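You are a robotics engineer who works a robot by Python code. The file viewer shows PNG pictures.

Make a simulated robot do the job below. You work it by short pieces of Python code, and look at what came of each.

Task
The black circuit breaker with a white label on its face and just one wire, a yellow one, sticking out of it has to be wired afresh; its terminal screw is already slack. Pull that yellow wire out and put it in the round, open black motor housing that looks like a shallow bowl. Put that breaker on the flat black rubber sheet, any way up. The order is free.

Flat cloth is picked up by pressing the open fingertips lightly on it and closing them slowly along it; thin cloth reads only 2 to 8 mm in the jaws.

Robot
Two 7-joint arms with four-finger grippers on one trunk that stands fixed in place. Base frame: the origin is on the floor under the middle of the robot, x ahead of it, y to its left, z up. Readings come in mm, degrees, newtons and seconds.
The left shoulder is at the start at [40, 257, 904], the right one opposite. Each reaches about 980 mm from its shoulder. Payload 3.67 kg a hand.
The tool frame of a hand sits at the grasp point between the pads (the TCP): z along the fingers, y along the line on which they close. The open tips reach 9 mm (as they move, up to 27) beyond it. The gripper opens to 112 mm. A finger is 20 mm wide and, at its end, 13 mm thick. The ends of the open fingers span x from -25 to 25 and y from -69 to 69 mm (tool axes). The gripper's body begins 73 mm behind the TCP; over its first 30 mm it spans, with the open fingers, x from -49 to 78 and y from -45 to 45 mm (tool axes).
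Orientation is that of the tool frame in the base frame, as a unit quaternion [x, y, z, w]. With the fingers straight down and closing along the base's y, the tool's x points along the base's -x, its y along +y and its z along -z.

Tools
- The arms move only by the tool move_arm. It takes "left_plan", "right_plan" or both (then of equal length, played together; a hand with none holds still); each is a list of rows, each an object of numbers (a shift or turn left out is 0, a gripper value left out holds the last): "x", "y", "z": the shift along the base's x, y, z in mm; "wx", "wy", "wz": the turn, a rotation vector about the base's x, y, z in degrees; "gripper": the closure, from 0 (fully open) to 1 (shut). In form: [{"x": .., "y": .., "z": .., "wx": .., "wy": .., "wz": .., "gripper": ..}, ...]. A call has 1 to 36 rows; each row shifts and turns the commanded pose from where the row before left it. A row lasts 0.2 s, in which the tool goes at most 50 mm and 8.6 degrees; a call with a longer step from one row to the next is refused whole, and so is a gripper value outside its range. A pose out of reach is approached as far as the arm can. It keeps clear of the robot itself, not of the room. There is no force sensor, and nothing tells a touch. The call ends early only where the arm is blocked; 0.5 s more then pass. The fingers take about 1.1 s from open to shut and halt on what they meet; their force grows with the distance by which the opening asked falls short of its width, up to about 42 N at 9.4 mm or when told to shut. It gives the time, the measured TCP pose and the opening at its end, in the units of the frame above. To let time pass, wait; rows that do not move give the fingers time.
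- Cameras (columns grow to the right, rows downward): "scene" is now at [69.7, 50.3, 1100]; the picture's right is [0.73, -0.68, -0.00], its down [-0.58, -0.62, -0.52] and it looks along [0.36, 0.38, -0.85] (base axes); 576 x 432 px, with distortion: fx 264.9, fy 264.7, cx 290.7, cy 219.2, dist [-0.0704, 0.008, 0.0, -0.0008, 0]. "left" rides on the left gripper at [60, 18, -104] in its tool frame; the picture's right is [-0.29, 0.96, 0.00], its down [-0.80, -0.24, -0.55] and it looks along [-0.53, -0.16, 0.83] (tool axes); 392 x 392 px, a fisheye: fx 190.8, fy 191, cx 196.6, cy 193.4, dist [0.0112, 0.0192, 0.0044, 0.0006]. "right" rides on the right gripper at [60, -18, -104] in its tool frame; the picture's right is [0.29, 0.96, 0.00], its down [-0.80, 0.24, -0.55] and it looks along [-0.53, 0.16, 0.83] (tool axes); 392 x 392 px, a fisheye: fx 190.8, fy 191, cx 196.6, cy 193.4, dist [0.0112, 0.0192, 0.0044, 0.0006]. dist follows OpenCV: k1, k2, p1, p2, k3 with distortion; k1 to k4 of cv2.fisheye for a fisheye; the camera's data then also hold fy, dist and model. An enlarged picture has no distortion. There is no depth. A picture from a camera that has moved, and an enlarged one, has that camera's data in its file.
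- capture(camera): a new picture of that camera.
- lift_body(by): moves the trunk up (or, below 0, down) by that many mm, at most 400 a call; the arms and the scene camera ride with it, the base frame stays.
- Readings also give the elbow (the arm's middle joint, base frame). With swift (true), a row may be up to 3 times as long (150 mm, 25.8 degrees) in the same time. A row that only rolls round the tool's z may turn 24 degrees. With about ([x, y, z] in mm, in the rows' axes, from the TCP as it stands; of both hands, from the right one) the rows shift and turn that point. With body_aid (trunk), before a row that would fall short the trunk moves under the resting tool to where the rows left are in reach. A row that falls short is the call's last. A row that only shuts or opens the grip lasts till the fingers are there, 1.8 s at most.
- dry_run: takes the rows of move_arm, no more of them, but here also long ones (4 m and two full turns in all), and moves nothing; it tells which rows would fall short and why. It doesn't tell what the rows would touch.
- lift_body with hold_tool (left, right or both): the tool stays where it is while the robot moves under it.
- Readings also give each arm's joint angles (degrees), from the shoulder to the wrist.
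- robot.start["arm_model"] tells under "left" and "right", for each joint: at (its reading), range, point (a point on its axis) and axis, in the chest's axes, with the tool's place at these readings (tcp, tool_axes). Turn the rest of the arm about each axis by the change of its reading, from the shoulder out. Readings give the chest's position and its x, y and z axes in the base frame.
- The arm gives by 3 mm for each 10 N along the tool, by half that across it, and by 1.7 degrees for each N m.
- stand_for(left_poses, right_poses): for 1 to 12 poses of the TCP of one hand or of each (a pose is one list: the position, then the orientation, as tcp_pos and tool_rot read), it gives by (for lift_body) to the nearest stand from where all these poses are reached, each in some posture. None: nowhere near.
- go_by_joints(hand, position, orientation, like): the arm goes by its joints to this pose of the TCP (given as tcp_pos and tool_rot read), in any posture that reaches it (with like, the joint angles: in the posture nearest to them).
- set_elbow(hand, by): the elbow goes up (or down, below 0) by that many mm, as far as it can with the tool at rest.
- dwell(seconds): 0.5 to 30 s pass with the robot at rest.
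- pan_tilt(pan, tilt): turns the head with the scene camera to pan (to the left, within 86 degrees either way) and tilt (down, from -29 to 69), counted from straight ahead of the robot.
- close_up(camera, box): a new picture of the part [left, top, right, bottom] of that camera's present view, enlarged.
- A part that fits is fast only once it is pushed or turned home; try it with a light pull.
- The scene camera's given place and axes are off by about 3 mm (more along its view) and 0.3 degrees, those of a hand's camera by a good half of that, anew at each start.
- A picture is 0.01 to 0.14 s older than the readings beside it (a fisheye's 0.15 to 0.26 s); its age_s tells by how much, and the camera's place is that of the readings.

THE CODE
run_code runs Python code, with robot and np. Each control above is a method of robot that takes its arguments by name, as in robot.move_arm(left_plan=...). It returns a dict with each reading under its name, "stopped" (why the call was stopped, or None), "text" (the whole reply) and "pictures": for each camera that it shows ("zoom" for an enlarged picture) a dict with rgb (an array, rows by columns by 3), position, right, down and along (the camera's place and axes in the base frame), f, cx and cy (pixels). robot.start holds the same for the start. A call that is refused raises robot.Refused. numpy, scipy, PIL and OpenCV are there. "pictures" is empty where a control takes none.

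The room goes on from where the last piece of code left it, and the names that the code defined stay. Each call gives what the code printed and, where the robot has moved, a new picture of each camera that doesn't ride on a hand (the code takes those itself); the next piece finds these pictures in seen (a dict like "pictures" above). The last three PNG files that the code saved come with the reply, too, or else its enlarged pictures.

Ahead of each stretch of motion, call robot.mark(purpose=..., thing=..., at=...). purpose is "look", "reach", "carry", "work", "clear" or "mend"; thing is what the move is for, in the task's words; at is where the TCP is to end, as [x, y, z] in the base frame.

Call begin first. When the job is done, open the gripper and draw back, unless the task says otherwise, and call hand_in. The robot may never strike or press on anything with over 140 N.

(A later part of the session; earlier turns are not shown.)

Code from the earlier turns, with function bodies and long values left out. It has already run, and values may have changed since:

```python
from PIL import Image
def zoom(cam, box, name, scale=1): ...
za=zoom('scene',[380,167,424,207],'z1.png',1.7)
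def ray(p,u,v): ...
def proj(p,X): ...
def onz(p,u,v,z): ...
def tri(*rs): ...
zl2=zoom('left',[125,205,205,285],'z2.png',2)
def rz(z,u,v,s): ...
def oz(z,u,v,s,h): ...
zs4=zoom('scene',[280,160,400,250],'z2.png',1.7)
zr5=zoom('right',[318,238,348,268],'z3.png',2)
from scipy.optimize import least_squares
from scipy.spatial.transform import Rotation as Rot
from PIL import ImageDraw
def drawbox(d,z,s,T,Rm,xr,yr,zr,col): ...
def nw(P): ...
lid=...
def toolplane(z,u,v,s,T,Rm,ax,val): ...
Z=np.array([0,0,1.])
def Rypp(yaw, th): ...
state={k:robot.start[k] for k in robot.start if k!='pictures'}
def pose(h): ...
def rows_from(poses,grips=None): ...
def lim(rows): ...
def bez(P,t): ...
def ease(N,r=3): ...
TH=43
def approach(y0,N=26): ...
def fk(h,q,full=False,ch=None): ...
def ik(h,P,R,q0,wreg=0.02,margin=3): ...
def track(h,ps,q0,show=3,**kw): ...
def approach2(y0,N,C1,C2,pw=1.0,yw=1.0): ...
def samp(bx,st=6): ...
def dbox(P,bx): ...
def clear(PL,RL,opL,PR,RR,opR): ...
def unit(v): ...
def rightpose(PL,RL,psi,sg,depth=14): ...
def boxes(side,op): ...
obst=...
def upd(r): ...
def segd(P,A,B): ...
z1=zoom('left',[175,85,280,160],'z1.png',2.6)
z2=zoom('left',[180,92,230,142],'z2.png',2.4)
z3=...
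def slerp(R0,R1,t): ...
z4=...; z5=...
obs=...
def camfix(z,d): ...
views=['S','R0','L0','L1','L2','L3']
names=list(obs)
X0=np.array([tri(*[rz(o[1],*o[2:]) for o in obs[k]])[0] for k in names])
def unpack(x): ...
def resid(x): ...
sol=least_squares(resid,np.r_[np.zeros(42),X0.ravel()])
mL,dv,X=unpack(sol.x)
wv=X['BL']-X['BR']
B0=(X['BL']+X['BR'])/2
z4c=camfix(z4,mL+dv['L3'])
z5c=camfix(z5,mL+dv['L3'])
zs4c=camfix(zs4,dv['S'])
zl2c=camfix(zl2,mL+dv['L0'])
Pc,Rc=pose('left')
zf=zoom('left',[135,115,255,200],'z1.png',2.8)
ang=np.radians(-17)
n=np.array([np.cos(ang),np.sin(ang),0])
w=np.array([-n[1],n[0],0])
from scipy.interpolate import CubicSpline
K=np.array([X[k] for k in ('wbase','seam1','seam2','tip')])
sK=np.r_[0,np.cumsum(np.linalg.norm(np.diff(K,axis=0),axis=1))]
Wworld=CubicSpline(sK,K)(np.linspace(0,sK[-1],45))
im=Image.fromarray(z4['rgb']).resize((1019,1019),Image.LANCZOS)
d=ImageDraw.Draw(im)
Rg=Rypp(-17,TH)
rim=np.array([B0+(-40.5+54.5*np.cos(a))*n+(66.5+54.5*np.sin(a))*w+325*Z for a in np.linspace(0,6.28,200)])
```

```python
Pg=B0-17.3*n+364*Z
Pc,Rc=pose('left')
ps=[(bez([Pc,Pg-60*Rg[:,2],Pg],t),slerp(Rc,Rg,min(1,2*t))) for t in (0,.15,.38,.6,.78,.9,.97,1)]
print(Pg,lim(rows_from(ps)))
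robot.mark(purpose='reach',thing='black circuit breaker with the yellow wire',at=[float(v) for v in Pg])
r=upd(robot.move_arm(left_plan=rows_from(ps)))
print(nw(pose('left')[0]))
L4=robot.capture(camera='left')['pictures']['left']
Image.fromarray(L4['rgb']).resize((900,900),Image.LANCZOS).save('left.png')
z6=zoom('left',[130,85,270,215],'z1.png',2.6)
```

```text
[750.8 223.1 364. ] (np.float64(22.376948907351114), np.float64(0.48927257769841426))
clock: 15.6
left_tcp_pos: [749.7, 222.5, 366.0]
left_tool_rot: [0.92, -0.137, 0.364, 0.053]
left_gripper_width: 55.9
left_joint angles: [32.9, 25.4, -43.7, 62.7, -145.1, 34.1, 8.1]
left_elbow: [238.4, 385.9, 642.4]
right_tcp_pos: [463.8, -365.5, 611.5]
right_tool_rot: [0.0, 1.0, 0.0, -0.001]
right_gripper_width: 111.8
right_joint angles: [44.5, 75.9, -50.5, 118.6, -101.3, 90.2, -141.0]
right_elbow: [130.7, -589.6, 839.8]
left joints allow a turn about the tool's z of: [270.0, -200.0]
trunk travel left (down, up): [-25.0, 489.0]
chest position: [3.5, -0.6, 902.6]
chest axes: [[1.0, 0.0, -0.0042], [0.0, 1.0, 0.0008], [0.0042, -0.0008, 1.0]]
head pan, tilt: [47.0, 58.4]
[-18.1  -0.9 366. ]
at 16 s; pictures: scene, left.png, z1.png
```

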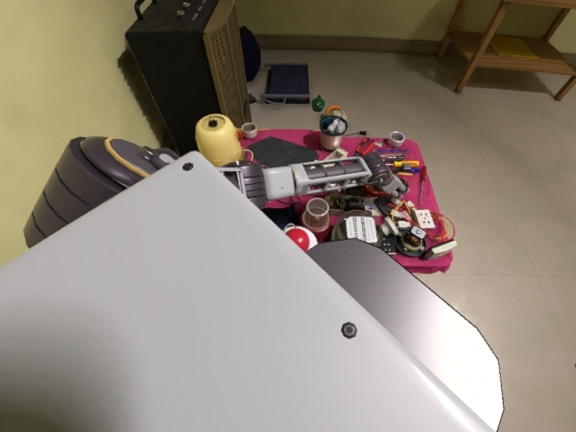

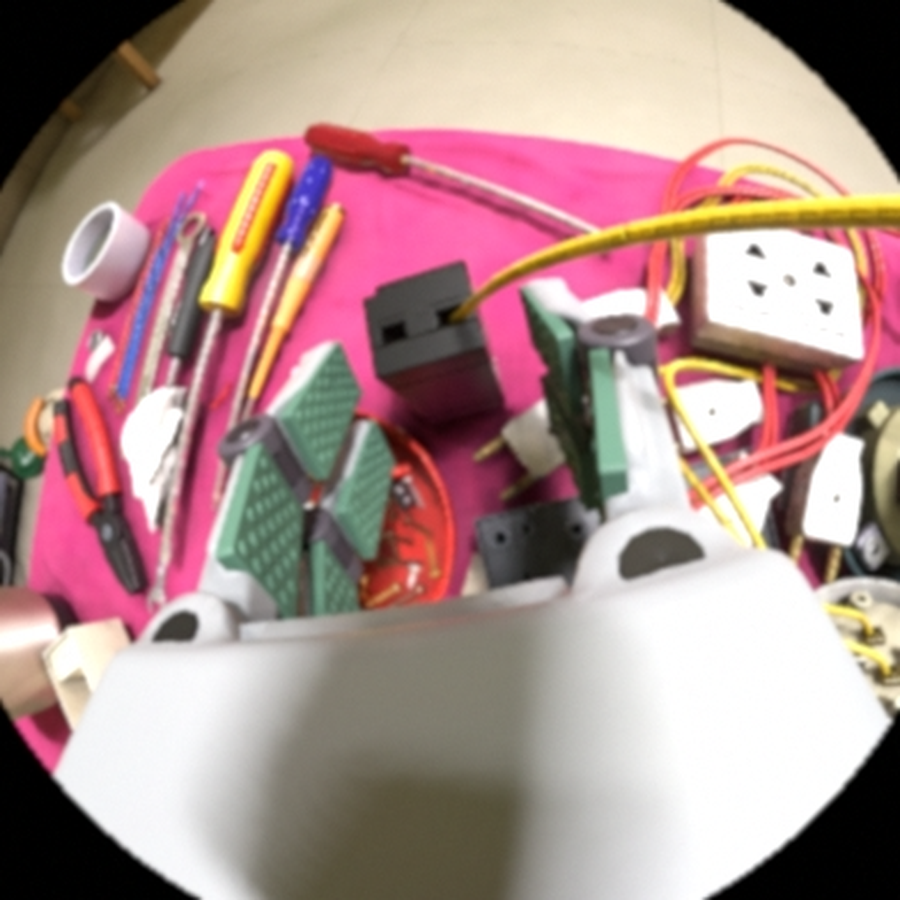

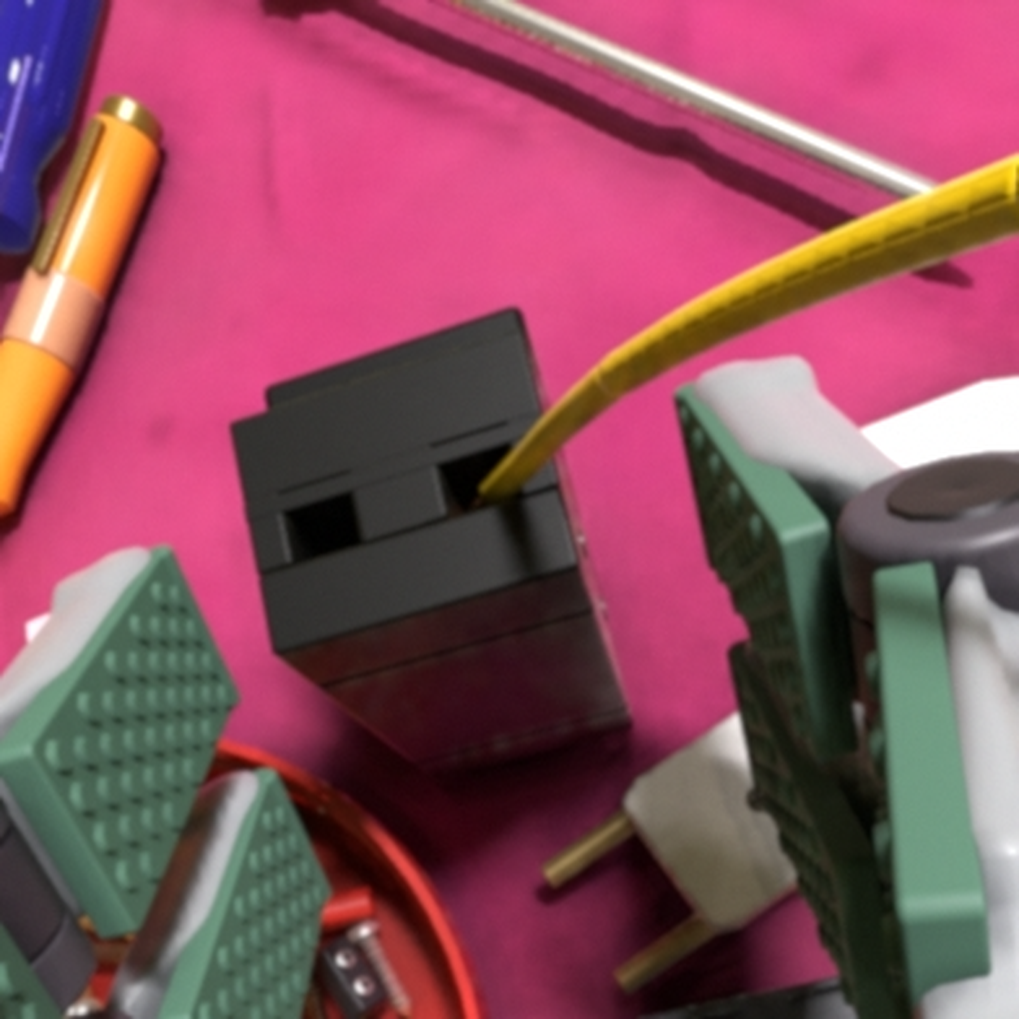

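```python
for k,q in (('BR',(579,567)),('BL',(276,654)),('FL',(231,427)),('botR',(631,723)),('wbase',(490,499)),('seam1',(608,381)),('pin',(548,879)),('seam2',(1012,190))):
    obs[k].append(('L4',z6,q[0],q[1],2.6))
views=['S','R0','L0','L1','L2','L3','L4']
def unpack(x): return x[:6],dict(zip(views,x[6:48].reshape(-1,6))),dict(zip(names,x[48:].reshape(-1,3)))
sol=least_squares(resid,np.r_[np.zeros(48),np.array([X[k] for k in names]).ravel()])
mL,dv,X=unpack(sol.x); print(np.sqrt(np.mean(sol.fun**2)),mL,dv['L4'])
Pc,Rc=pose('left')
for k in names: print(k,X[k],nw(X[k]),(X[k]-Pc)@Rc)
z6c=camfix(z6,mL+dv['L4'])
for h in (322,325,328): print(h,[nw(oz(z6c,*q,2.6,h)) for q in [(225,738),(340,790),(440,900),(480,1000)]])
```

```text
0.8567884225098367 [-0.9  0.6  0.6 -0.1 -0.   0. ] [ 0.2 -0.6 -0.1  0.   0.   0.1]
BR [762.2 203.  371.4] [ -0.5 -15.8 371.4] [16.5 15.   8.1]
BL [771.5 233.9 371.2] [ -0.6  16.4 371.2] [ 16.3 -17.3   8.3]
FL [796.4 226.3 371.4] [ 25.4  16.4 371.4] [ 35.5 -17.2  25.9]
botR [762.  203.3 302.5] [ -0.7 -15.6 302.5] [-30.7  15.   58.2]
wbase [772.4 206.5 372.3] [  8.2  -9.5 372.3] [23.6  8.7 13.4]
seam1 [761.4 196.7 401.3] [  0.6 -22.1 401.3] [ 37.8  21.2 -13. ]
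seam2 [743.1 183.1 430.9] [-13.  -40.5 430.9] [ 48.2  39.5 -43.9]
tip [718.2 168.4 459.5] [-32.5 -61.8 459.5] [ 53.5  60.7 -78.2]
screw1 [740.7 194.2 315.4] [-18.4 -30.5 315.4] [-34.8  29.8  36.6]
screw2 [765.2 145.1 315.6] [ 19.3 -70.3 315.6] [-7.2 69.6 62.2]
sd [795.7 120.8 311.6] [ 55.6 -84.7 311.6] [16.6 84.1 89.9]
paper [822.6 279.9 306. ] [ 34.8  75.3 306. ] [ -2.5 -75.9  80.2]
pin [747.  225.5 309.7] [-21.6   1.2 309.7] [-41.   -1.9  38.7]
322 [array([  8.4,  42.2, 322. ]), array([ -3.8,  26.4, 322. ]), array([-22.8,  15.3, 322. ]), array([-37.5,  12.7, 322. ])]
325 [array([  7.4,  41.1, 325. ]), array([ -4.5,  25.6, 325. ]), array([-23.2,  14.7, 325. ]), array([-37.7,  12.1, 325. ])]
328 [array([  6.4,  39.9, 328. ]), array([ -5.3,  24.7, 328. ]), array([-23.6,  14. , 328. ]), array([-37.8,  11.5, 328. ])]
at 16 s; pictures: none, as the robot has not moved
```

```python
d=2.7*Rc[:,2]+1.1*w
robot.mark(purpose='reach',thing='black circuit breaker with the yellow wire',at=[float(v) for v in Pc+d])
r=upd(robot.move_arm(left_plan=[dict(x=float(d[0]),y=float(d[1]),z=float(d[2]),gripper=0.58),dict(x=0,gripper=0.66),dict(x=0,gripper=0.74),dict(x=0,gripper=1.0)]))
print(nw(pose('left')[0]))
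L5=robot.capture(camera='left')['pictures']['left']
z7=zoom('left',[130,85,270,215],'z1.png',2.6)
```

```text
clock: 17.1
left_tcp_pos: [752.2, 223.5, 364.0]
left_tool_rot: [0.92, -0.136, 0.363, 0.052]
left_gripper_width: 32.6
left_joint angles: [33.3, 25.1, -43.8, 61.7, -144.5, 33.8, 7.4]
left_elbow: [240.9, 383.7, 643.5]
right_tcp_pos: [463.9, -365.5, 611.4]
right_tool_rot: [0.0, 1.0, 0.0, -0.001]
right_gripper_width: 111.8
right_joint angles: [44.5, 75.9, -50.5, 118.6, -101.3, 90.2, -141.0]
right_elbow: [130.7, -589.6, 839.8]
left joints allow a turn about the tool's z of: [270.0, -200.0]
trunk travel left (down, up): [-25.0, 489.0]
chest position: [3.4, -0.3, 904.1]
chest axes: [[1.0, 0.0, -0.0043], [0.0, 1.0, 0.0008], [0.0043, -0.0008, 1.0]]
head pan, tilt: [47.0, 58.4]
[-16.1   0.8 364. ]
at 17 s; pictures: scene, z1.png
```

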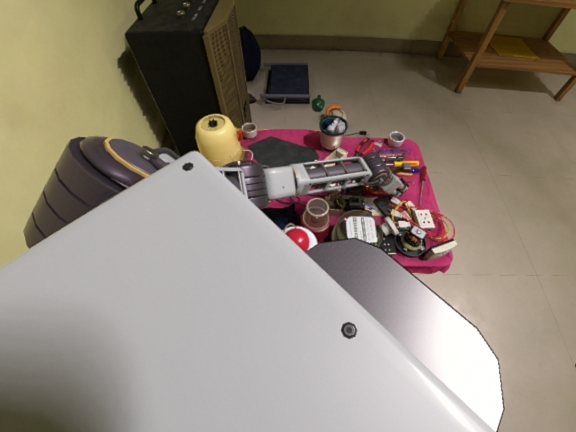

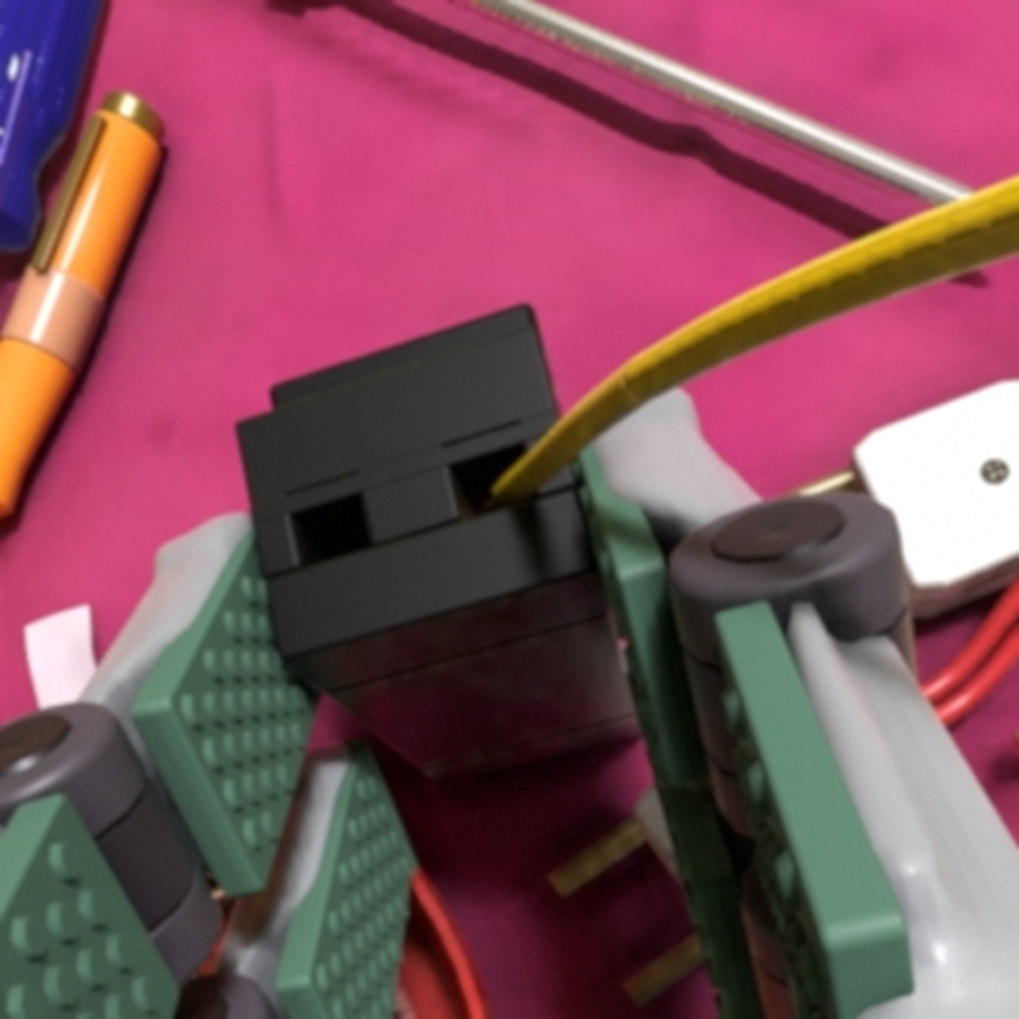

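```python
Pgr,Rgr=pose('left')
K=np.array([X[k] for k in ('wbase','seam1','seam2','tip')]); sK=np.r_[0,np.cumsum(np.linalg.norm(np.diff(K,axis=0),axis=1))]
Kt=(K-Pgr)@Rgr; wsp=CubicSpline(sK,Kt); print(Kt,sK)
def rp_local(psi,sc,gam=0,depth=14):
    # right pose in the left tool frame; sc = arc length of wire at the right hand's x=0
    a,b=max(sc-25,0),min(sc+25,sK[-1]); c=unit(wsp(b)-wsp(a)); mid=wsp((a+b)/2)+c*(sc-(a+b)/2)
    u=np.array([1.,0,0]); z0=-unit(u-c*(u@c))
    z=Rot.from_rotvec(c*np.radians(psi)).apply(z0); R=np.c_[c,np.cross(z,c),z]
    R=R@Rot.from_rotvec([0,np.radians(gam),0]).as_matrix()
    return mid-depth*R[:,2],R
pullL=unit(wsp(0,1)); print('wire dir at base (left tool)',np.round(pullL*100),'world',np.round(Rgr@pullL*100))
upL=Rgr.T@Z
for sc in (85,92,100):
    for psi in (-120,-105,-90,-75,-60,-45,-30,0):
        P,R=rp_local(psi,sc)
        print(sc,psi,np.round(R[:,2]*100),'open',round(clear(np.zeros(3),np.eye(3),32,P,R,18),1),'shut',round(clear(np.zeros(3),np.eye(3),32,P,R,3),1),'pull',round(clear(np.zeros(3),np.eye(3),32,P+30*pullL,R,3),1),round(clear(np.zeros(3),np.eye(3),32,P+30*upL,R,3),1))
```

```text
[[ 23.4  10.5  10.4]
 [ 37.6  22.9 -16. ]
 [ 47.9  41.1 -47. ]
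 [ 53.1  62.3 -81.3]] [  0.   32.5  69.9 110.6]
wire dir at base (left tool) [ 52.  31. -80.] world [-25. -25.  94.]
85 -120 [ 49. -78. -39.] open 1.0 shut 5.8 pull 5.8 0.9
85 -105 [ 26. -84. -47.] open 0.8 shut 6.9 pull 8.3 1.8
85 -90 [ -0. -85. -53.] open 0.0 shut 6.3 pull 11.8 5.0
85 -75 [-26. -80. -54.] open 0.2 shut 3.9 pull 8.5 2.0
85 -60 [-49. -70. -52.] open 3.3 shut 3.4 pull 6.3 0.2
85 -45 [-70. -55. -46.] open 4.4 shut 7.0 pull 5.2 0.0
85 -30 [-86. -36. -37.] open 3.9 shut 8.8 pull 4.9 0.0
85 0 [-99.   8. -13.] open 0.0 shut 7.1 pull 6.1 1.9
92 -120 [ 50. -77. -40.] open 2.7 shut 9.2 pull 5.7 0.4
92 -105 [ 26. -84. -48.] open 1.5 shut 8.8 pull 8.2 1.5
92 -90 [ -0. -85. -53.] open 0.3 shut 6.0 pull 11.9 5.0
92 -75 [-26. -80. -54.] open 3.7 shut 5.4 pull 8.7 2.5
92 -60 [-50. -70. -51.] open 6.9 shut 6.9 pull 6.3 0.6
92 -45 [-70. -55. -45.] open 4.8 shut 9.5 pull 4.8 0.0
92 -30 [-86. -36. -36.] open 3.5 shut 9.4 pull 4.6 0.3
92 0 [-99.   7. -11.] open 0.2 shut 7.1 pull 6.2 1.6
100 -120 [ 50. -77. -40.] open 3.2 shut 9.6 pull 5.8 0.0
100 -105 [ 26. -84. -48.] open 1.6 shut 8.5 pull 8.4 1.7
100 -90 [ -0. -85. -52.] open 1.5 shut 5.6 pull 11.9 5.0
100 -75 [-26. -81. -53.] open 6.4 shut 6.5 pull 8.4 2.3
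100 -60 [-50. -71. -51.] open 7.0 shut 10.5 pull 5.8 0.5
100 -45 [-70. -56. -44.] open 4.1 shut 9.2 pull 4.4 0.0
100 -30 [-86. -37. -35.] open 2.7 shut 9.2 pull 4.5 0.0
100 0 [-99.   6. -10.] open 0.8 shut 7.4 pull 6.9 1.5
at 17 s; pictures: none, as the robot has not moved
```

```python
CH=np.array(state['chest position']); CA=np.array(state['chest axes']).T
I3=np.eye(3); O=np.zeros(3)
for sc in (92,98):
  for gam in (-20,-10,0,10,20):
    for psi in (-90,-75,-60):
        P,R=rp_local(psi,sc,gam,15.5)
        wl=(wsp(np.array([sc-25,sc-5,sK[-1]]))-P)@R
        print(sc,gam,psi,'open',round(clear(O,I3,32,P,R,15),1),'shut',round(clear(O,I3,32,P,R,3),1),'pull',round(clear(O,I3,32,P+25*pullL,R,3),1),round(clear(O,I3,32,P+20*upL,R,3),1),'wire z',wl[:,2])
```

```text
92 -20 -90 open 1.4 shut 5.6 pull 14.3 7.8 wire z [24.2 17.2  9.3]
92 -20 -75 open 6.1 shut 6.5 pull 11.2 5.0 wire z [24.3 17.2  9.4]
92 -20 -60 open 3.7 shut 6.6 pull 8.5 2.9 wire z [24.5 17.2  9.6]
92 -10 -90 open 2.7 shut 6.1 pull 14.5 9.4 wire z [19.9 16.4 12.4]
92 -10 -75 open 7.3 shut 7.3 pull 11.1 5.8 wire z [20.1 16.4 12.6]
92 -10 -60 open 6.1 shut 9.1 pull 8.7 3.4 wire z [20.3 16.4 12.8]
92 0 -90 open 1.7 shut 6.6 pull 14.1 10.4 wire z [15.6 15.5 15.6]
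92 0 -75 open 4.4 shut 6.2 pull 10.6 7.1 wire z [15.8 15.5 15.8]
92 0 -60 open 8.3 shut 8.2 pull 7.8 5.0 wire z [16.  15.5 16. ]
92 10 -90 open 2.0 shut 6.2 pull 12.3 10.4 wire z [11.2 14.6 18.8]
92 10 -75 open 2.2 shut 4.8 pull 9.6 7.2 wire z [11.4 14.6 19. ]
92 10 -60 open 5.8 shut 5.8 pull 7.1 4.4 wire z [11.6 14.6 19.2]
92 20 -90 open 2.1 shut 6.6 pull 10.0 9.2 wire z [ 7.  13.8 21.9]
92 20 -75 open 0.7 shut 4.2 pull 7.6 7.3 wire z [ 7.2 13.8 22.1]
92 20 -60 open 4.1 shut 4.2 pull 5.2 4.6 wire z [ 7.4 13.8 22.3]
98 -20 -90 open 3.5 shut 6.4 pull 16.3 9.8 wire z [24.2 17.2 11.3]
98 -20 -75 open 8.0 shut 8.5 pull 13.3 6.9 wire z [24.3 17.2 11.4]
98 -20 -60 open 5.3 shut 8.2 pull 10.4 4.7 wire z [24.4 17.2 11.6]
98 -10 -90 open 3.5 shut 6.4 pull 15.6 10.5 wire z [19.9 16.4 13.4]
98 -10 -75 open 8.4 shut 8.2 pull 12.1 6.9 wire z [20.1 16.4 13.6]
98 -10 -60 open 7.0 shut 10.1 pull 9.5 4.3 wire z [20.2 16.4 13.7]
98 0 -90 open 3.5 shut 6.7 pull 14.2 10.4 wire z [15.6 15.5 15.6]
98 0 -75 open 7.5 shut 8.4 pull 10.6 7.1 wire z [15.7 15.5 15.7]
98 0 -60 open 9.0 shut 11.3 pull 7.9 4.9 wire z [15.9 15.5 15.9]
98 10 -90 open 2.1 shut 5.8 pull 11.3 9.5 wire z [11.2 14.6 17.8]
98 10 -75 open 5.2 shut 6.7 pull 8.6 6.2 wire z [11.4 14.6 17.9]
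98 10 -60 open 8.9 shut 8.9 pull 6.2 3.5 wire z [11.5 14.6 18. ]
98 20 -90 open 1.8 shut 5.7 pull 8.3 7.1 wire z [ 7.  13.8 19.9]
98 20 -75 open 3.7 shut 5.5 pull 5.7 5.3 wire z [ 7.2 13.8 20. ]
98 20 -60 open 7.2 shut 7.3 pull 3.5 2.8 wire z [ 7.3 13.8 20.1]
at 17 s; pictures: none, as the robot has not moved
```

```python
Pl_,Rl_=rp_local(-65,95,0,15.5)
PL=np.array([570,80,520.]); YM=-55; RL=Rypp(YM,TH)
PR=PL+RL@Pl_; RR=RL@Rl_; print(PR,np.round(RR*100))
PRpre=PR-75*RR[:,2]
P1,R1=pose('right')
N=18
tt=ease(N,3)
psL=[(bez([Pgr,Pgr+[0,0,130],Pgr+[-60,-40,160],PL],t),Rypp(-17+(YM+17)*np.clip((t-.15)/.85,0,1),TH)@Rypp(-17,TH).T@Rgr) for t in np.r_[0,.02,.055,np.linspace(.11,.9,N-5),.955,.99,1]]
psR=[(bez([P1,P1+[20,90,-10],PRpre-70*RR[:,2],PRpre],t),slerp(R1,RR,t)) for t in tt]
print(len(psL),len(psR),lim(rows_from(psL)),lim(rows_from(psR)))
track('left',psL,state['left_joint angles'],show=6); oR=track('right',psR+[(PR,RR),(PR+30*(RL@pullL),RR)],state['right_joint angles'],show=4)
print([round(clear(a[0],a[1],32,b[0],b[1],60)) for a,b in list(zip(psL,psR))[-6:]])
print('blue',min(dbox((obst['blue']-P)@R,boxes('left',32)).min() for P,R in psL))
gR=[float(min(0.865,0.865*max(0,i-2)/12)) for i in range(N)]
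print(robot.dry_run(left_plan=rows_from(psL+[psL[-1]]*3),right_plan=rows_from(psR+[(PR-35*RR[:,2],RR),(PR,RR),(PR+30*(RL@pullL),RR)],gR+[None]*3))['text'])
```

```text
[517.1  40.9 603.6] [[-70.  67.  23.]
 [ 10. -23.  97.]
 [ 70.  70.  10.]]
19 19 (np.float64(27.071787495905237), np.float64(2.9431372549019654)) (np.float64(24.965550165525435), np.float64(7.005609807950134))
0 [752.2 223.5 364. ] [  33.6   24.6  -43.9   60.6 -144.4   33.5    7.1] 0.0 elb [242.1 382.3 644.2]
6 [735.1 211.5 457.5] [  33.7   33.   -43.    78.  -137.6   44.1    4. ] 0.0 elb [230.3 429.2 663. ]
12 [662.6 156.1 512.8] [  32.    40.7  -44.4   94.6 -124.8   49.6   -7.7] 0.0 elb [209.  468.4 679. ]
18 [570.  80. 520.] [  28.3   42.8  -48.   107.6 -124.1   51.6  -10.4] 0.0 elb [189.8 477.3 674.1]
0 [ 463.9 -365.5  611.4] [  44.4   75.7  -50.7  118.2 -101.6   90.2 -141.2] 0.0 elb [ 133.2 -591.4  839. ]
4 [ 472.8 -311.1  606.1] [  42.1   72.1  -48.5  113.1  -88.1   83.7 -137.2] 0.0 elb [ 144.5 -584.   821.3]
8 [ 481.6 -215.2  599. ] [  35.    66.1  -46.   109.   -71.8   69.7 -132.9] 0.0 elb [ 153.  -568.9  783.1]
12 [ 488.7 -118.7  594.9] [  24.3   56.9  -42.8  106.7  -57.9   53.6 -134.4] 0.0 elb [ 148.9 -539.3  722.3]
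16 [497.4 -44.  595.5] [  11.9   42.1  -36.9  103.   -45.    43.6 -143.2] 0.0 elb [ 122.4 -477.9  641.6]
20 [506.6  39.7 631.7] [  16.6   33.8  -42.8  103.9  -48.    33.8 -138.7] 0.0 elb [ 150.3 -434.   619.5]
[205, 168, 131, 101, 78, 70]
blue 30.319087143987886
every row is in reach
at 17 s; pictures: scene
```

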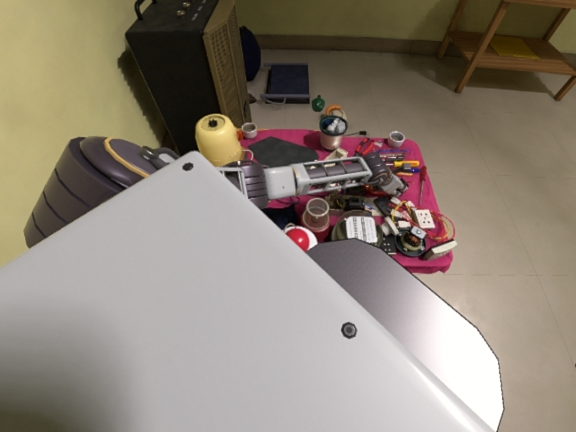

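```python
PRpre=PR-62*RR[:,2]
psR=[(bez([P1,P1+[20,90,-10],PRpre-70*RR[:,2],PRpre],t),slerp(R1,RR,t)) for t in tt]
robot.mark(purpose='carry',thing='black circuit breaker, to where the right hand reaches its yellow wire',at=[float(v) for v in PL])
r=upd(robot.move_arm(left_plan=rows_from(psL),right_plan=rows_from(psR,gR)))
print(PL,PRpre)
L6=robot.capture(camera='left')['pictures']['left']; R6=robot.capture(camera='right')['pictures']['right']
Image.fromarray(R6['rgb']).resize((900,900),Image.LANCZOS).save('right.png')
z8=zoom('left',[130,85,270,215],'z1.png',2.6)
S6=robot.capture(camera='scene')['pictures']['scene']; c=proj(S6,PL+[-20,-20,50]); print(c)
zs6=zoom('scene',[int(c[0]-50),int(c[1]-38),int(c[0]+50),int(c[1]+38)],'z2.png',1.8)
```

```text
clock: 21.8
left_tcp_pos: [570.1, 78.9, 520.3]
left_tool_rot: [0.824, -0.43, 0.326, 0.173]
left_gripper_width: 0.0
left_joint angles: [29.4, 43.7, -49.2, 108.0, -123.1, 50.9, -10.0]
left_elbow: [190.6, 483.3, 677.3]
right_tcp_pos: [504.1, -19.2, 597.9]
right_tool_rot: [0.328, 0.588, 0.711, -0.204]
right_gripper_width: 15.6
right_joint angles: [10.2, 36.8, -36.0, 102.1, -44.0, 41.6, -144.1]
right_elbow: [117.3, -451.8, 619.4]
left joints allow a turn about the tool's z of: [250.0, -210.0]
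right joints allow a turn about the tool's z of: [360.0, -40.0]
trunk travel left (down, up): [-25.0, 489.0]
chest position: [2.7, 0.9, 902.5]
chest axes: [[1.0, 0.0, -0.0037], [0.0, 1.0, -0.0001], [0.0037, 0.0001, 1.0]]
head pan, tilt: [47.0, 58.4]
[570.  80. 520.] [502.9 -19.2 597.7]
[433.8 215.4]
at 22 s; pictures: scene, right.png, z1.png, z2.png
```

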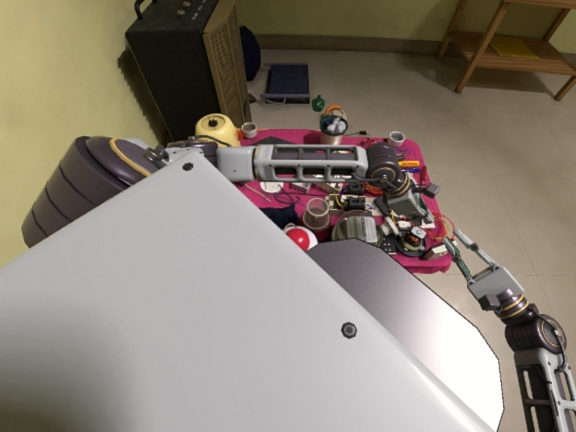

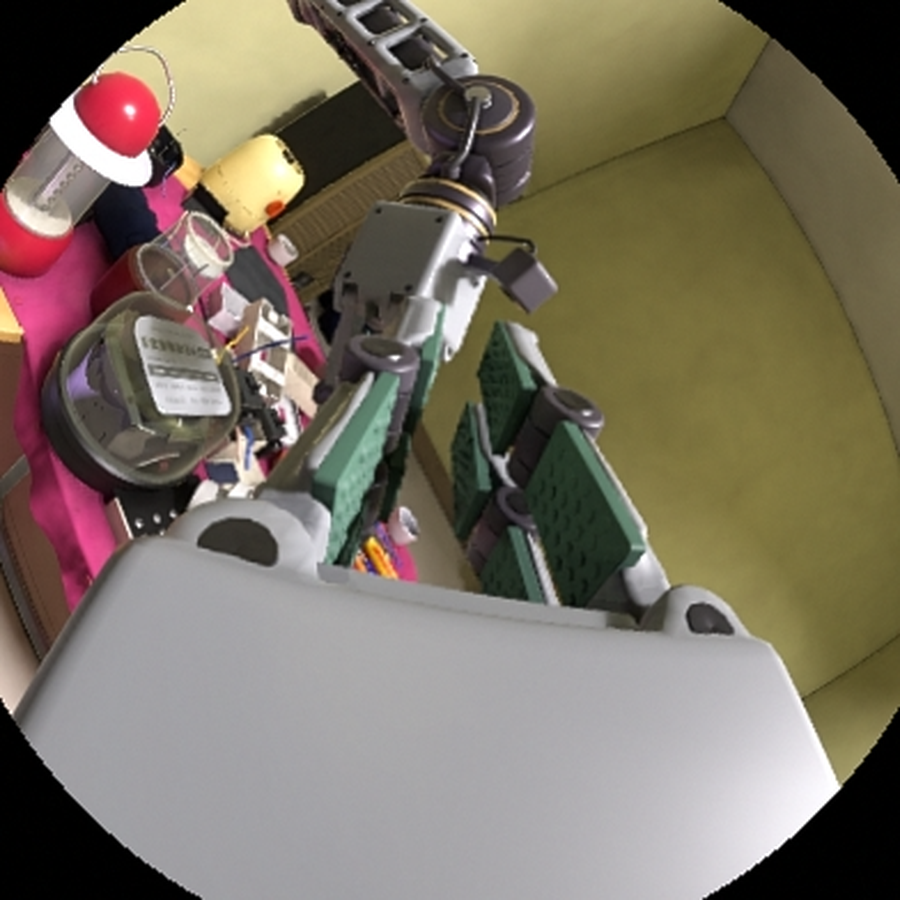

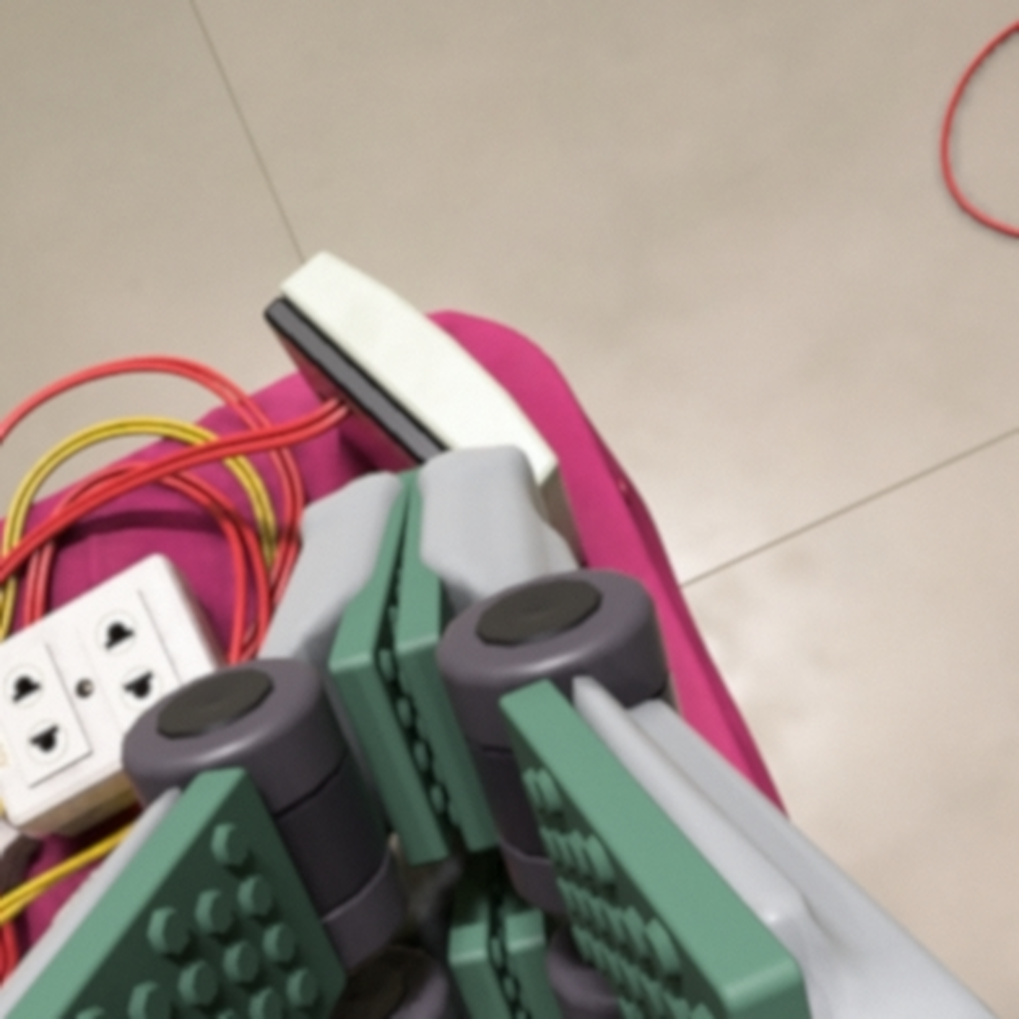

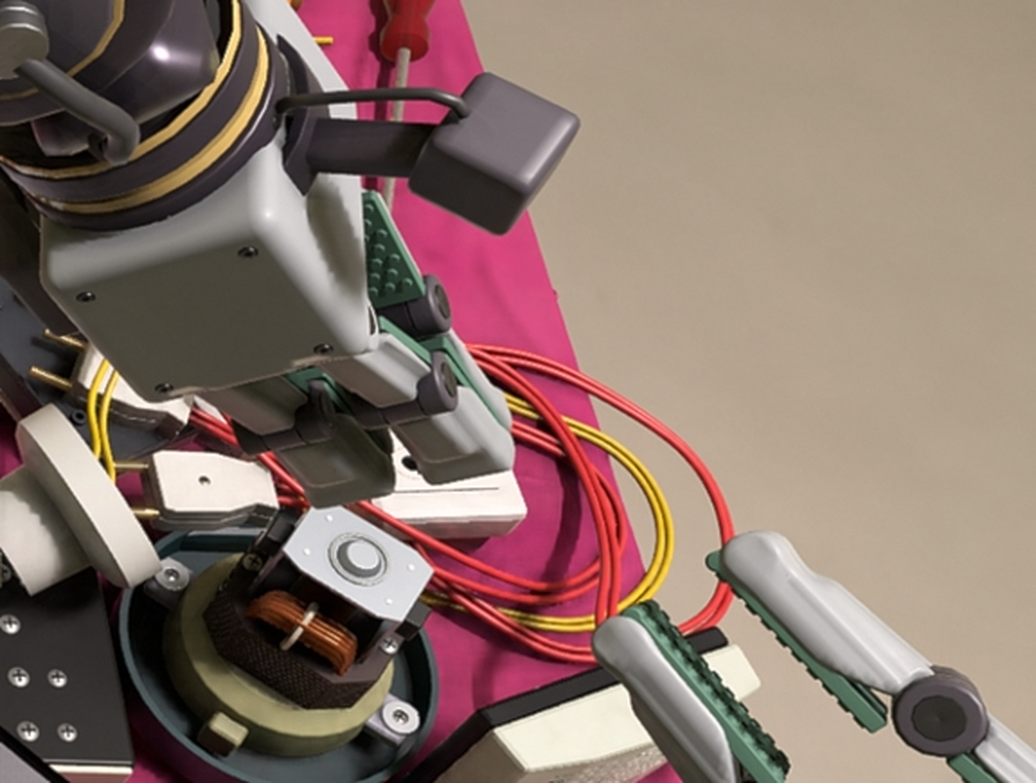

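```python
Image.fromarray(L6['rgb']).resize((900,900),Image.LANCZOS).save('left.png')
c=proj(L6,B0+340*Z); print(c)
z9=zoom('left',[max(0,int(c[0]-50)),int(c[1]-60),int(c[0]+50),int(c[1]+50)],'z1.png',2.6)
zs7=zoom('scene',[370,155,450,215],'z2.png',1.8)
print(proj(zs7,X['tip'])*1.8, proj(R6,B0+340*Z))
```

```text
[ 96.  234.3]
[582.4 361. ] [142.1 232.3]
at 22 s; pictures: left.png, z1.png, z2.png
```

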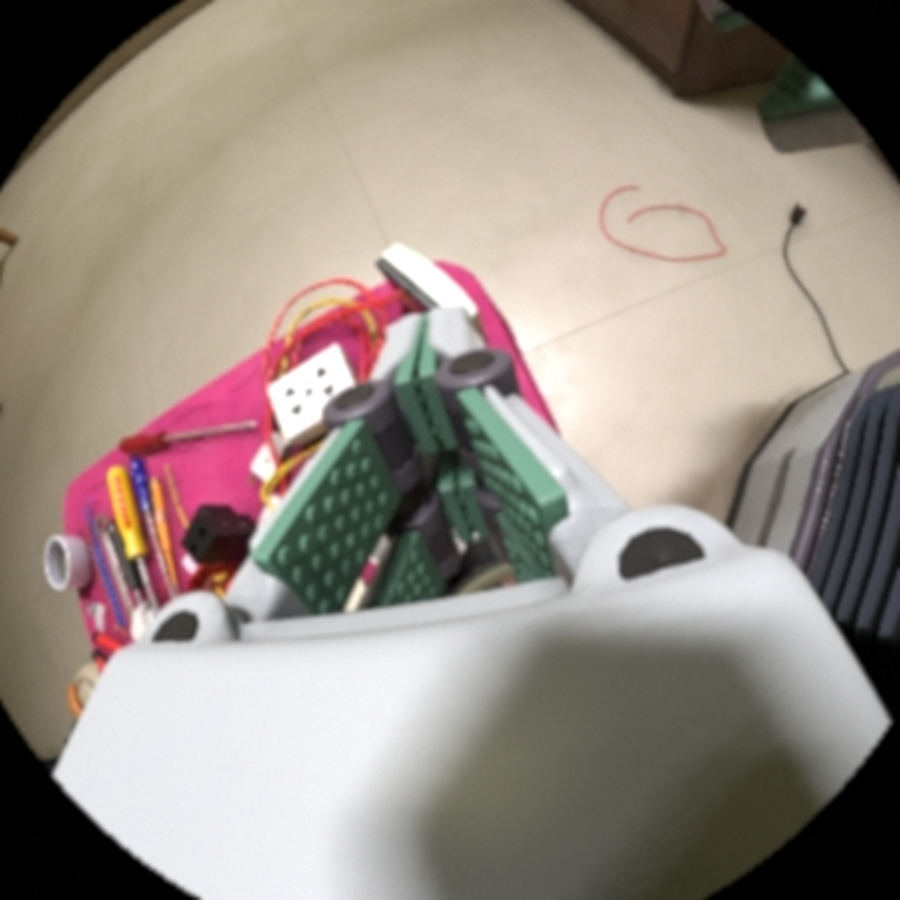

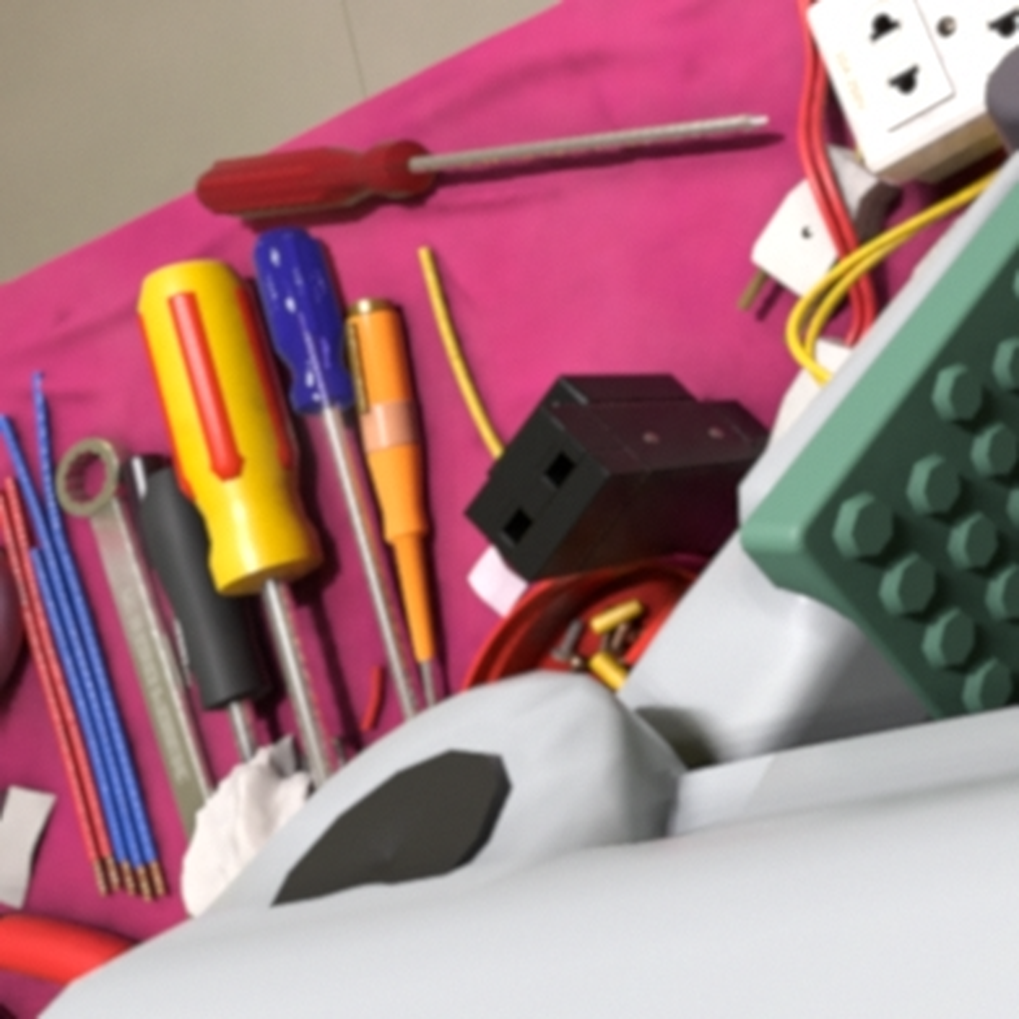

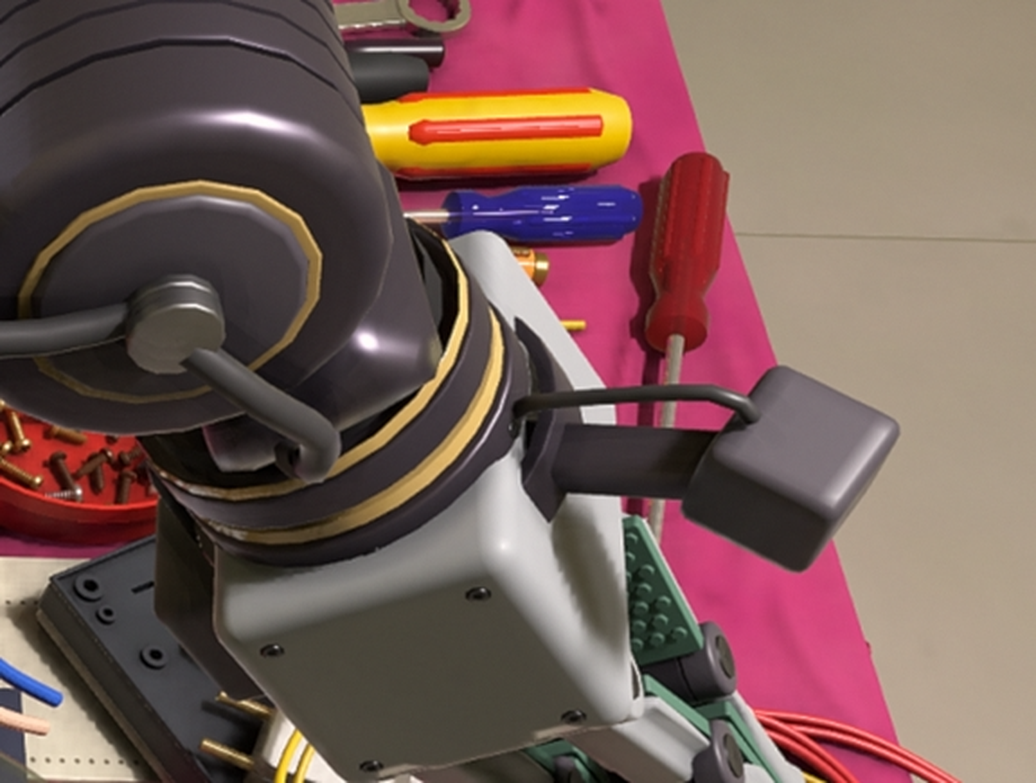

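```python
z10=zoom('left',[64,194,124,254],'z1.png',2.6)
z9c=camfix(z9,mL); zs7c=camfix(zs7,dv['S'])
for q in [(468,514),(545,405),(611,473),(528,585)]: print(oz(z9c,*q,2.6,371.3), nw(oz(z9c,*q,2.6,371.3)))
print('wire end',tri(rz(z9c,424,249,2.6),rz(zs7c,584,325,1.8)))
print([oz(z9c,*q,2.6,306) for q in [(424,249),(445,325),(470,395),(497,452)]])
print('sd tip',oz(z9c,767,121,2.6,311.6),X['sd'],'screw2',oz(z9c,806,232,2.6,315.6),X['screw2'],'paper',oz(z9c,492,583,2.6,306),X['paper'])
print('tester',[oz(z9c,*q,2.6,310) for q in [(370,303),(405,535),(427,660)]])
print('lid',[nw(oz(z9c,*q,2.6,325)) for q in [(465,685),(525,595),(600,563),(690,553)]])
# furthest wrist distance
for q4 in (2,5,10,20,30):
    q=np.array(state['left_joint angles']); q[3]=q4; f=fk('left',q,True); print(q4,np.linalg.norm(f[2][5]-f[2][1]))
```

```text
[781.6 230.5 371.3] [ 10.   16.1 371.3]
[774.1 199.1 371.3] [ 12.  -16.1 371.3]
[749.5 205.9 371.3] [-13.5 -16.8 371.3]
[758.  238.  371.3] [-14.7  16.4 371.3]
wire end (array([905.2, 203.1, 297.6]), [0.4736027463956256, 0.4736027463958315])
[array([896.7, 200.3, 306. ]), array([877.4, 218.2, 306. ]), array([858.2, 233.5, 306. ]), array([840.8, 244.6, 306. ])]
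sd tip [796.2 120.4 311.6] [795.7 120.8 311.6] screw2 [766.4 144.6 315.6] [765.2 145.1 315.6] paper [823.5 278.9 306. ] [822.6 279.9 306. ]
tester [array([902.7, 221.3, 310. ]), array([855.1, 277.2, 310. ]), array([829.9, 305.2, 310. ])]
lid [array([ 10.2,  84.4, 325. ]), array([ 13. ,  54.6, 325. ]), array([  1. ,  32.5, 325. ]), array([-18.5,  11.9, 325. ])]
2 752.1015165723124
5 753.1996306457838
10 753.8871526437083
20 750.9758826243892
30 742.3727868150785
at 22 s; pictures: z1.png
```

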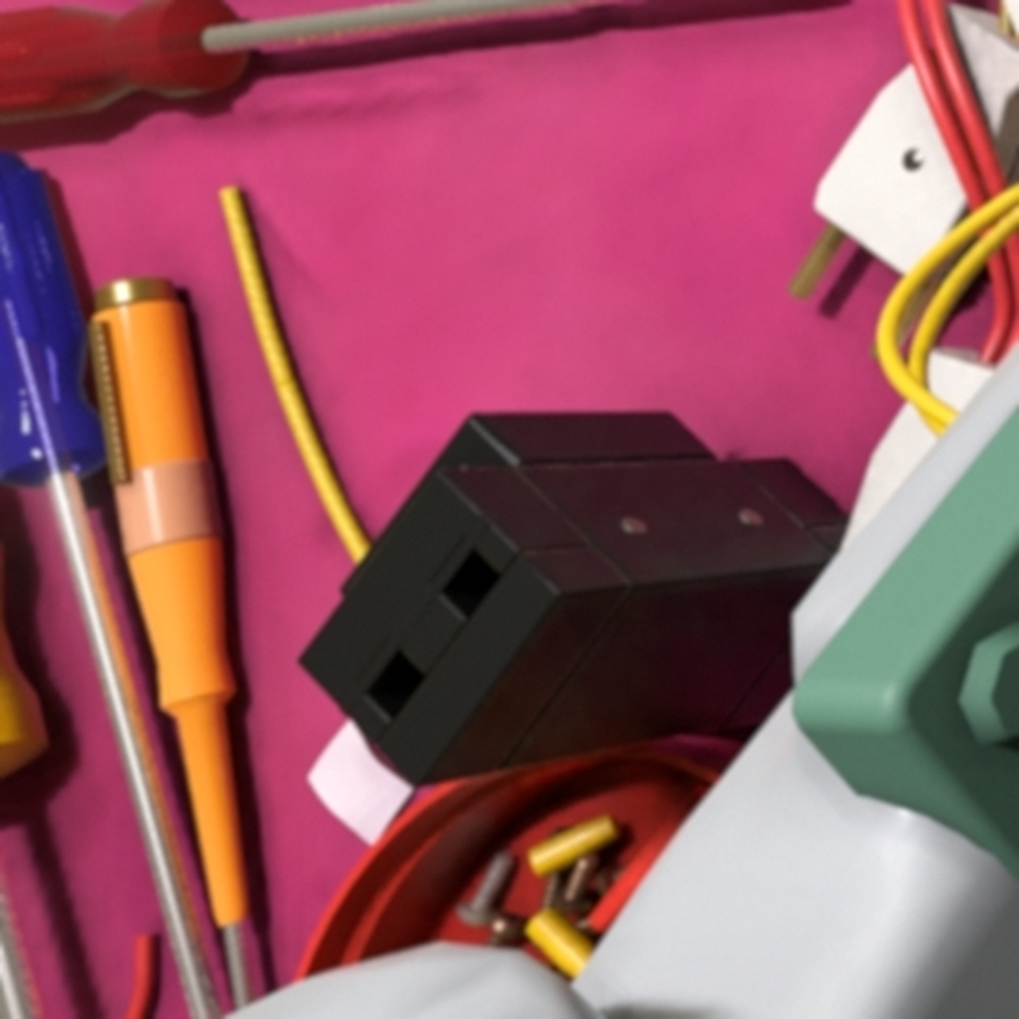

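```python
CH=np.array(state['chest position']); CA=np.array(state['chest axes']).T
LIDC=B0-40.5*n+66.5*w
B0=np.array([753.8,222.,0]); ang=np.radians(-15); n=np.array([np.cos(ang),np.sin(ang),0]); w=np.array([-n[1],n[0],0])
TH2=22; Rg=Rypp(-15,TH2); Pg=B0+13*n+363*Z; Ppre=Pg-75*Rg[:,2]
Pc,Rc=pose('left'); P1,R1=pose('right')
N=12; tt=ease(N,2)
psL=[(bez([Pc,Pc+[60,60,10],Ppre-70*Rg[:,2],Ppre],t),slerp(Rc,Rg,t)) for t in tt]
PR2=np.array([520,-130,585.]); zz=unit(np.array([830,250,305])-PR2); xx=unit(R1[:,0]-zz*(R1[:,0]@zz)); RR2=np.c_[xx,np.cross(zz,xx),zz]
psR=[(bez([P1,P1-60*R1[:,2],PR2],t),slerp(R1,RR2,t)) for t in tt]
gL=[max(0.5,1-0.1*(i+1)) for i in range(N)]; gR=[max(0.,0.865-0.1*max(0,i-1)) for i in range(N)]
tail=[(Pg-d*Rg[:,2],Rg) for d in (40,0)]
print(lim(rows_from(psL)),lim(rows_from(psR)),Pg,Ppre)
track('left',psL+tail,state['left_joint angles'],show=5); track('right',psR,state['right_joint angles'],show=6)
print([round(clear(a[0],a[1],56,b[0],b[1],16+9*i)) for i,(a,b) in enumerate(list(zip(psL,psR))[:6])])
print('blue',min(dbox((obst['blue']-P)@R,boxes('left',56)).min() for P,R in psL+tail))
t=robot.dry_run(left_plan=rows_from(psL+tail),right_plan=rows_from(psR+[psR[-1]]*2))['text']; print(t)
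if 'every row' in t:
    robot.mark(purpose='mend',thing='black circuit breaker (grip it anew)',at=[float(v) for v in Pg])
    r=upd(robot.move_arm(left_plan=rows_from(psL,gL),right_plan=rows_from(psR,gR)))
    L7=robot.capture(camera='left')['pictures']['left']; R7=robot.capture(camera='right')['pictures']['right']
    c=proj(L7,[810,235,320]); print(c)
    z11=zoom('left',[int(c[0]-60),int(c[1]-60),int(c[0]+60),int(c[1]+60)],'z1.png',2.6)
    c=proj(R7,[815,235,320]); print(c)
    zr11=zoom('right',[int(c[0]-32),int(c[1]-32),int(c[0]+32),int(c[1]+32)],'z2.png',2.6)
```

```text
(np.float64(27.7647318785183), np.float64(4.35278410268988)) (np.float64(11.244378460015005), np.float64(4.159923496857689)) [766.4 218.6 363. ] [739.2 225.9 432.5]
0 [570.1  78.9 520.3] [  29.7   43.3  -49.3  107.3 -122.6   50.9  -10.5] 0.0 elb [193.4 480.3 676.8]
5 [649.  159.3 512.2] [  35.9   40.8  -47.2   95.1 -125.    59.    -1.2] 0.0 elb [223.2 468.7 688.1]
10 [728.2 224.4 453.7] [  44.2   30.4  -49.3   70.4 -132.4   63.5    7.7] 0.0 elb [275.4 413.7 691.8]
14 [766.4 218.6 363. ] [  49.5   15.6  -51.3   40.2 -134.2   52.9    2.2] 0.0 elb [315.6 327.4 694.1]
0 [504.1 -19.2 597.9] [  10.4   36.6  -36.   101.4  -43.9   42.  -144.2] 0.0 elb [ 118.9 -450.   619.2]
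6 [501.3 -76.  591.9] [  16.4   57.6  -46.1  116.1  -58.3   19.2 -122. ] 0.0 elb [ 120.3 -540.   709.9]
12 [ 520. -130.  585.] [  22.9   65.5  -49.5  123.4 -121.2   23.4  -55.9] 0.0 elb [ 124.9 -565.5  756.5]
[46, 59, 87, 125, 161, 196]
blue 103.41683710699378
every row is in reach
clock: 25.0
left_tcp_pos: [738.5, 226.6, 432.2]
left_tool_rot: [0.974, -0.126, 0.188, 0.021]
left_gripper_width: 55.4
left_joint angles: [45.8, 27.0, -50.5, 64.6, -135.7, 64.2, 11.8]
left_elbow: [284.7, 395.6, 693.8]
right_tcp_pos: [521.4, -131.2, 586.2]
right_tool_rot: [0.524, 0.686, 0.505, 0.017]
right_gripper_width: 112.0
right_joint angles: [29.6, 68.1, -57.1, 124.1, -124.2, 20.4, -50.5]
right_elbow: [133.3, -571.8, 776.8]
left joints allow a turn about the tool's z of: [190.0, -180.0]
right joints allow a turn about the tool's z of: [270.0, -170.0]
trunk travel left (down, up): [-25.0, 489.0]
chest position: [3.1, -0.1, 903.8]
chest axes: [[1.0, 0.0, -0.0043], [0.0, 1.0, 0.0004], [0.0043, -0.0004, 1.0]]
head pan, tilt: [47.0, 58.4]
[171.  121.7]
[195.8  98.4]
at 25 s; pictures: scene, z1.png, z2.png
```

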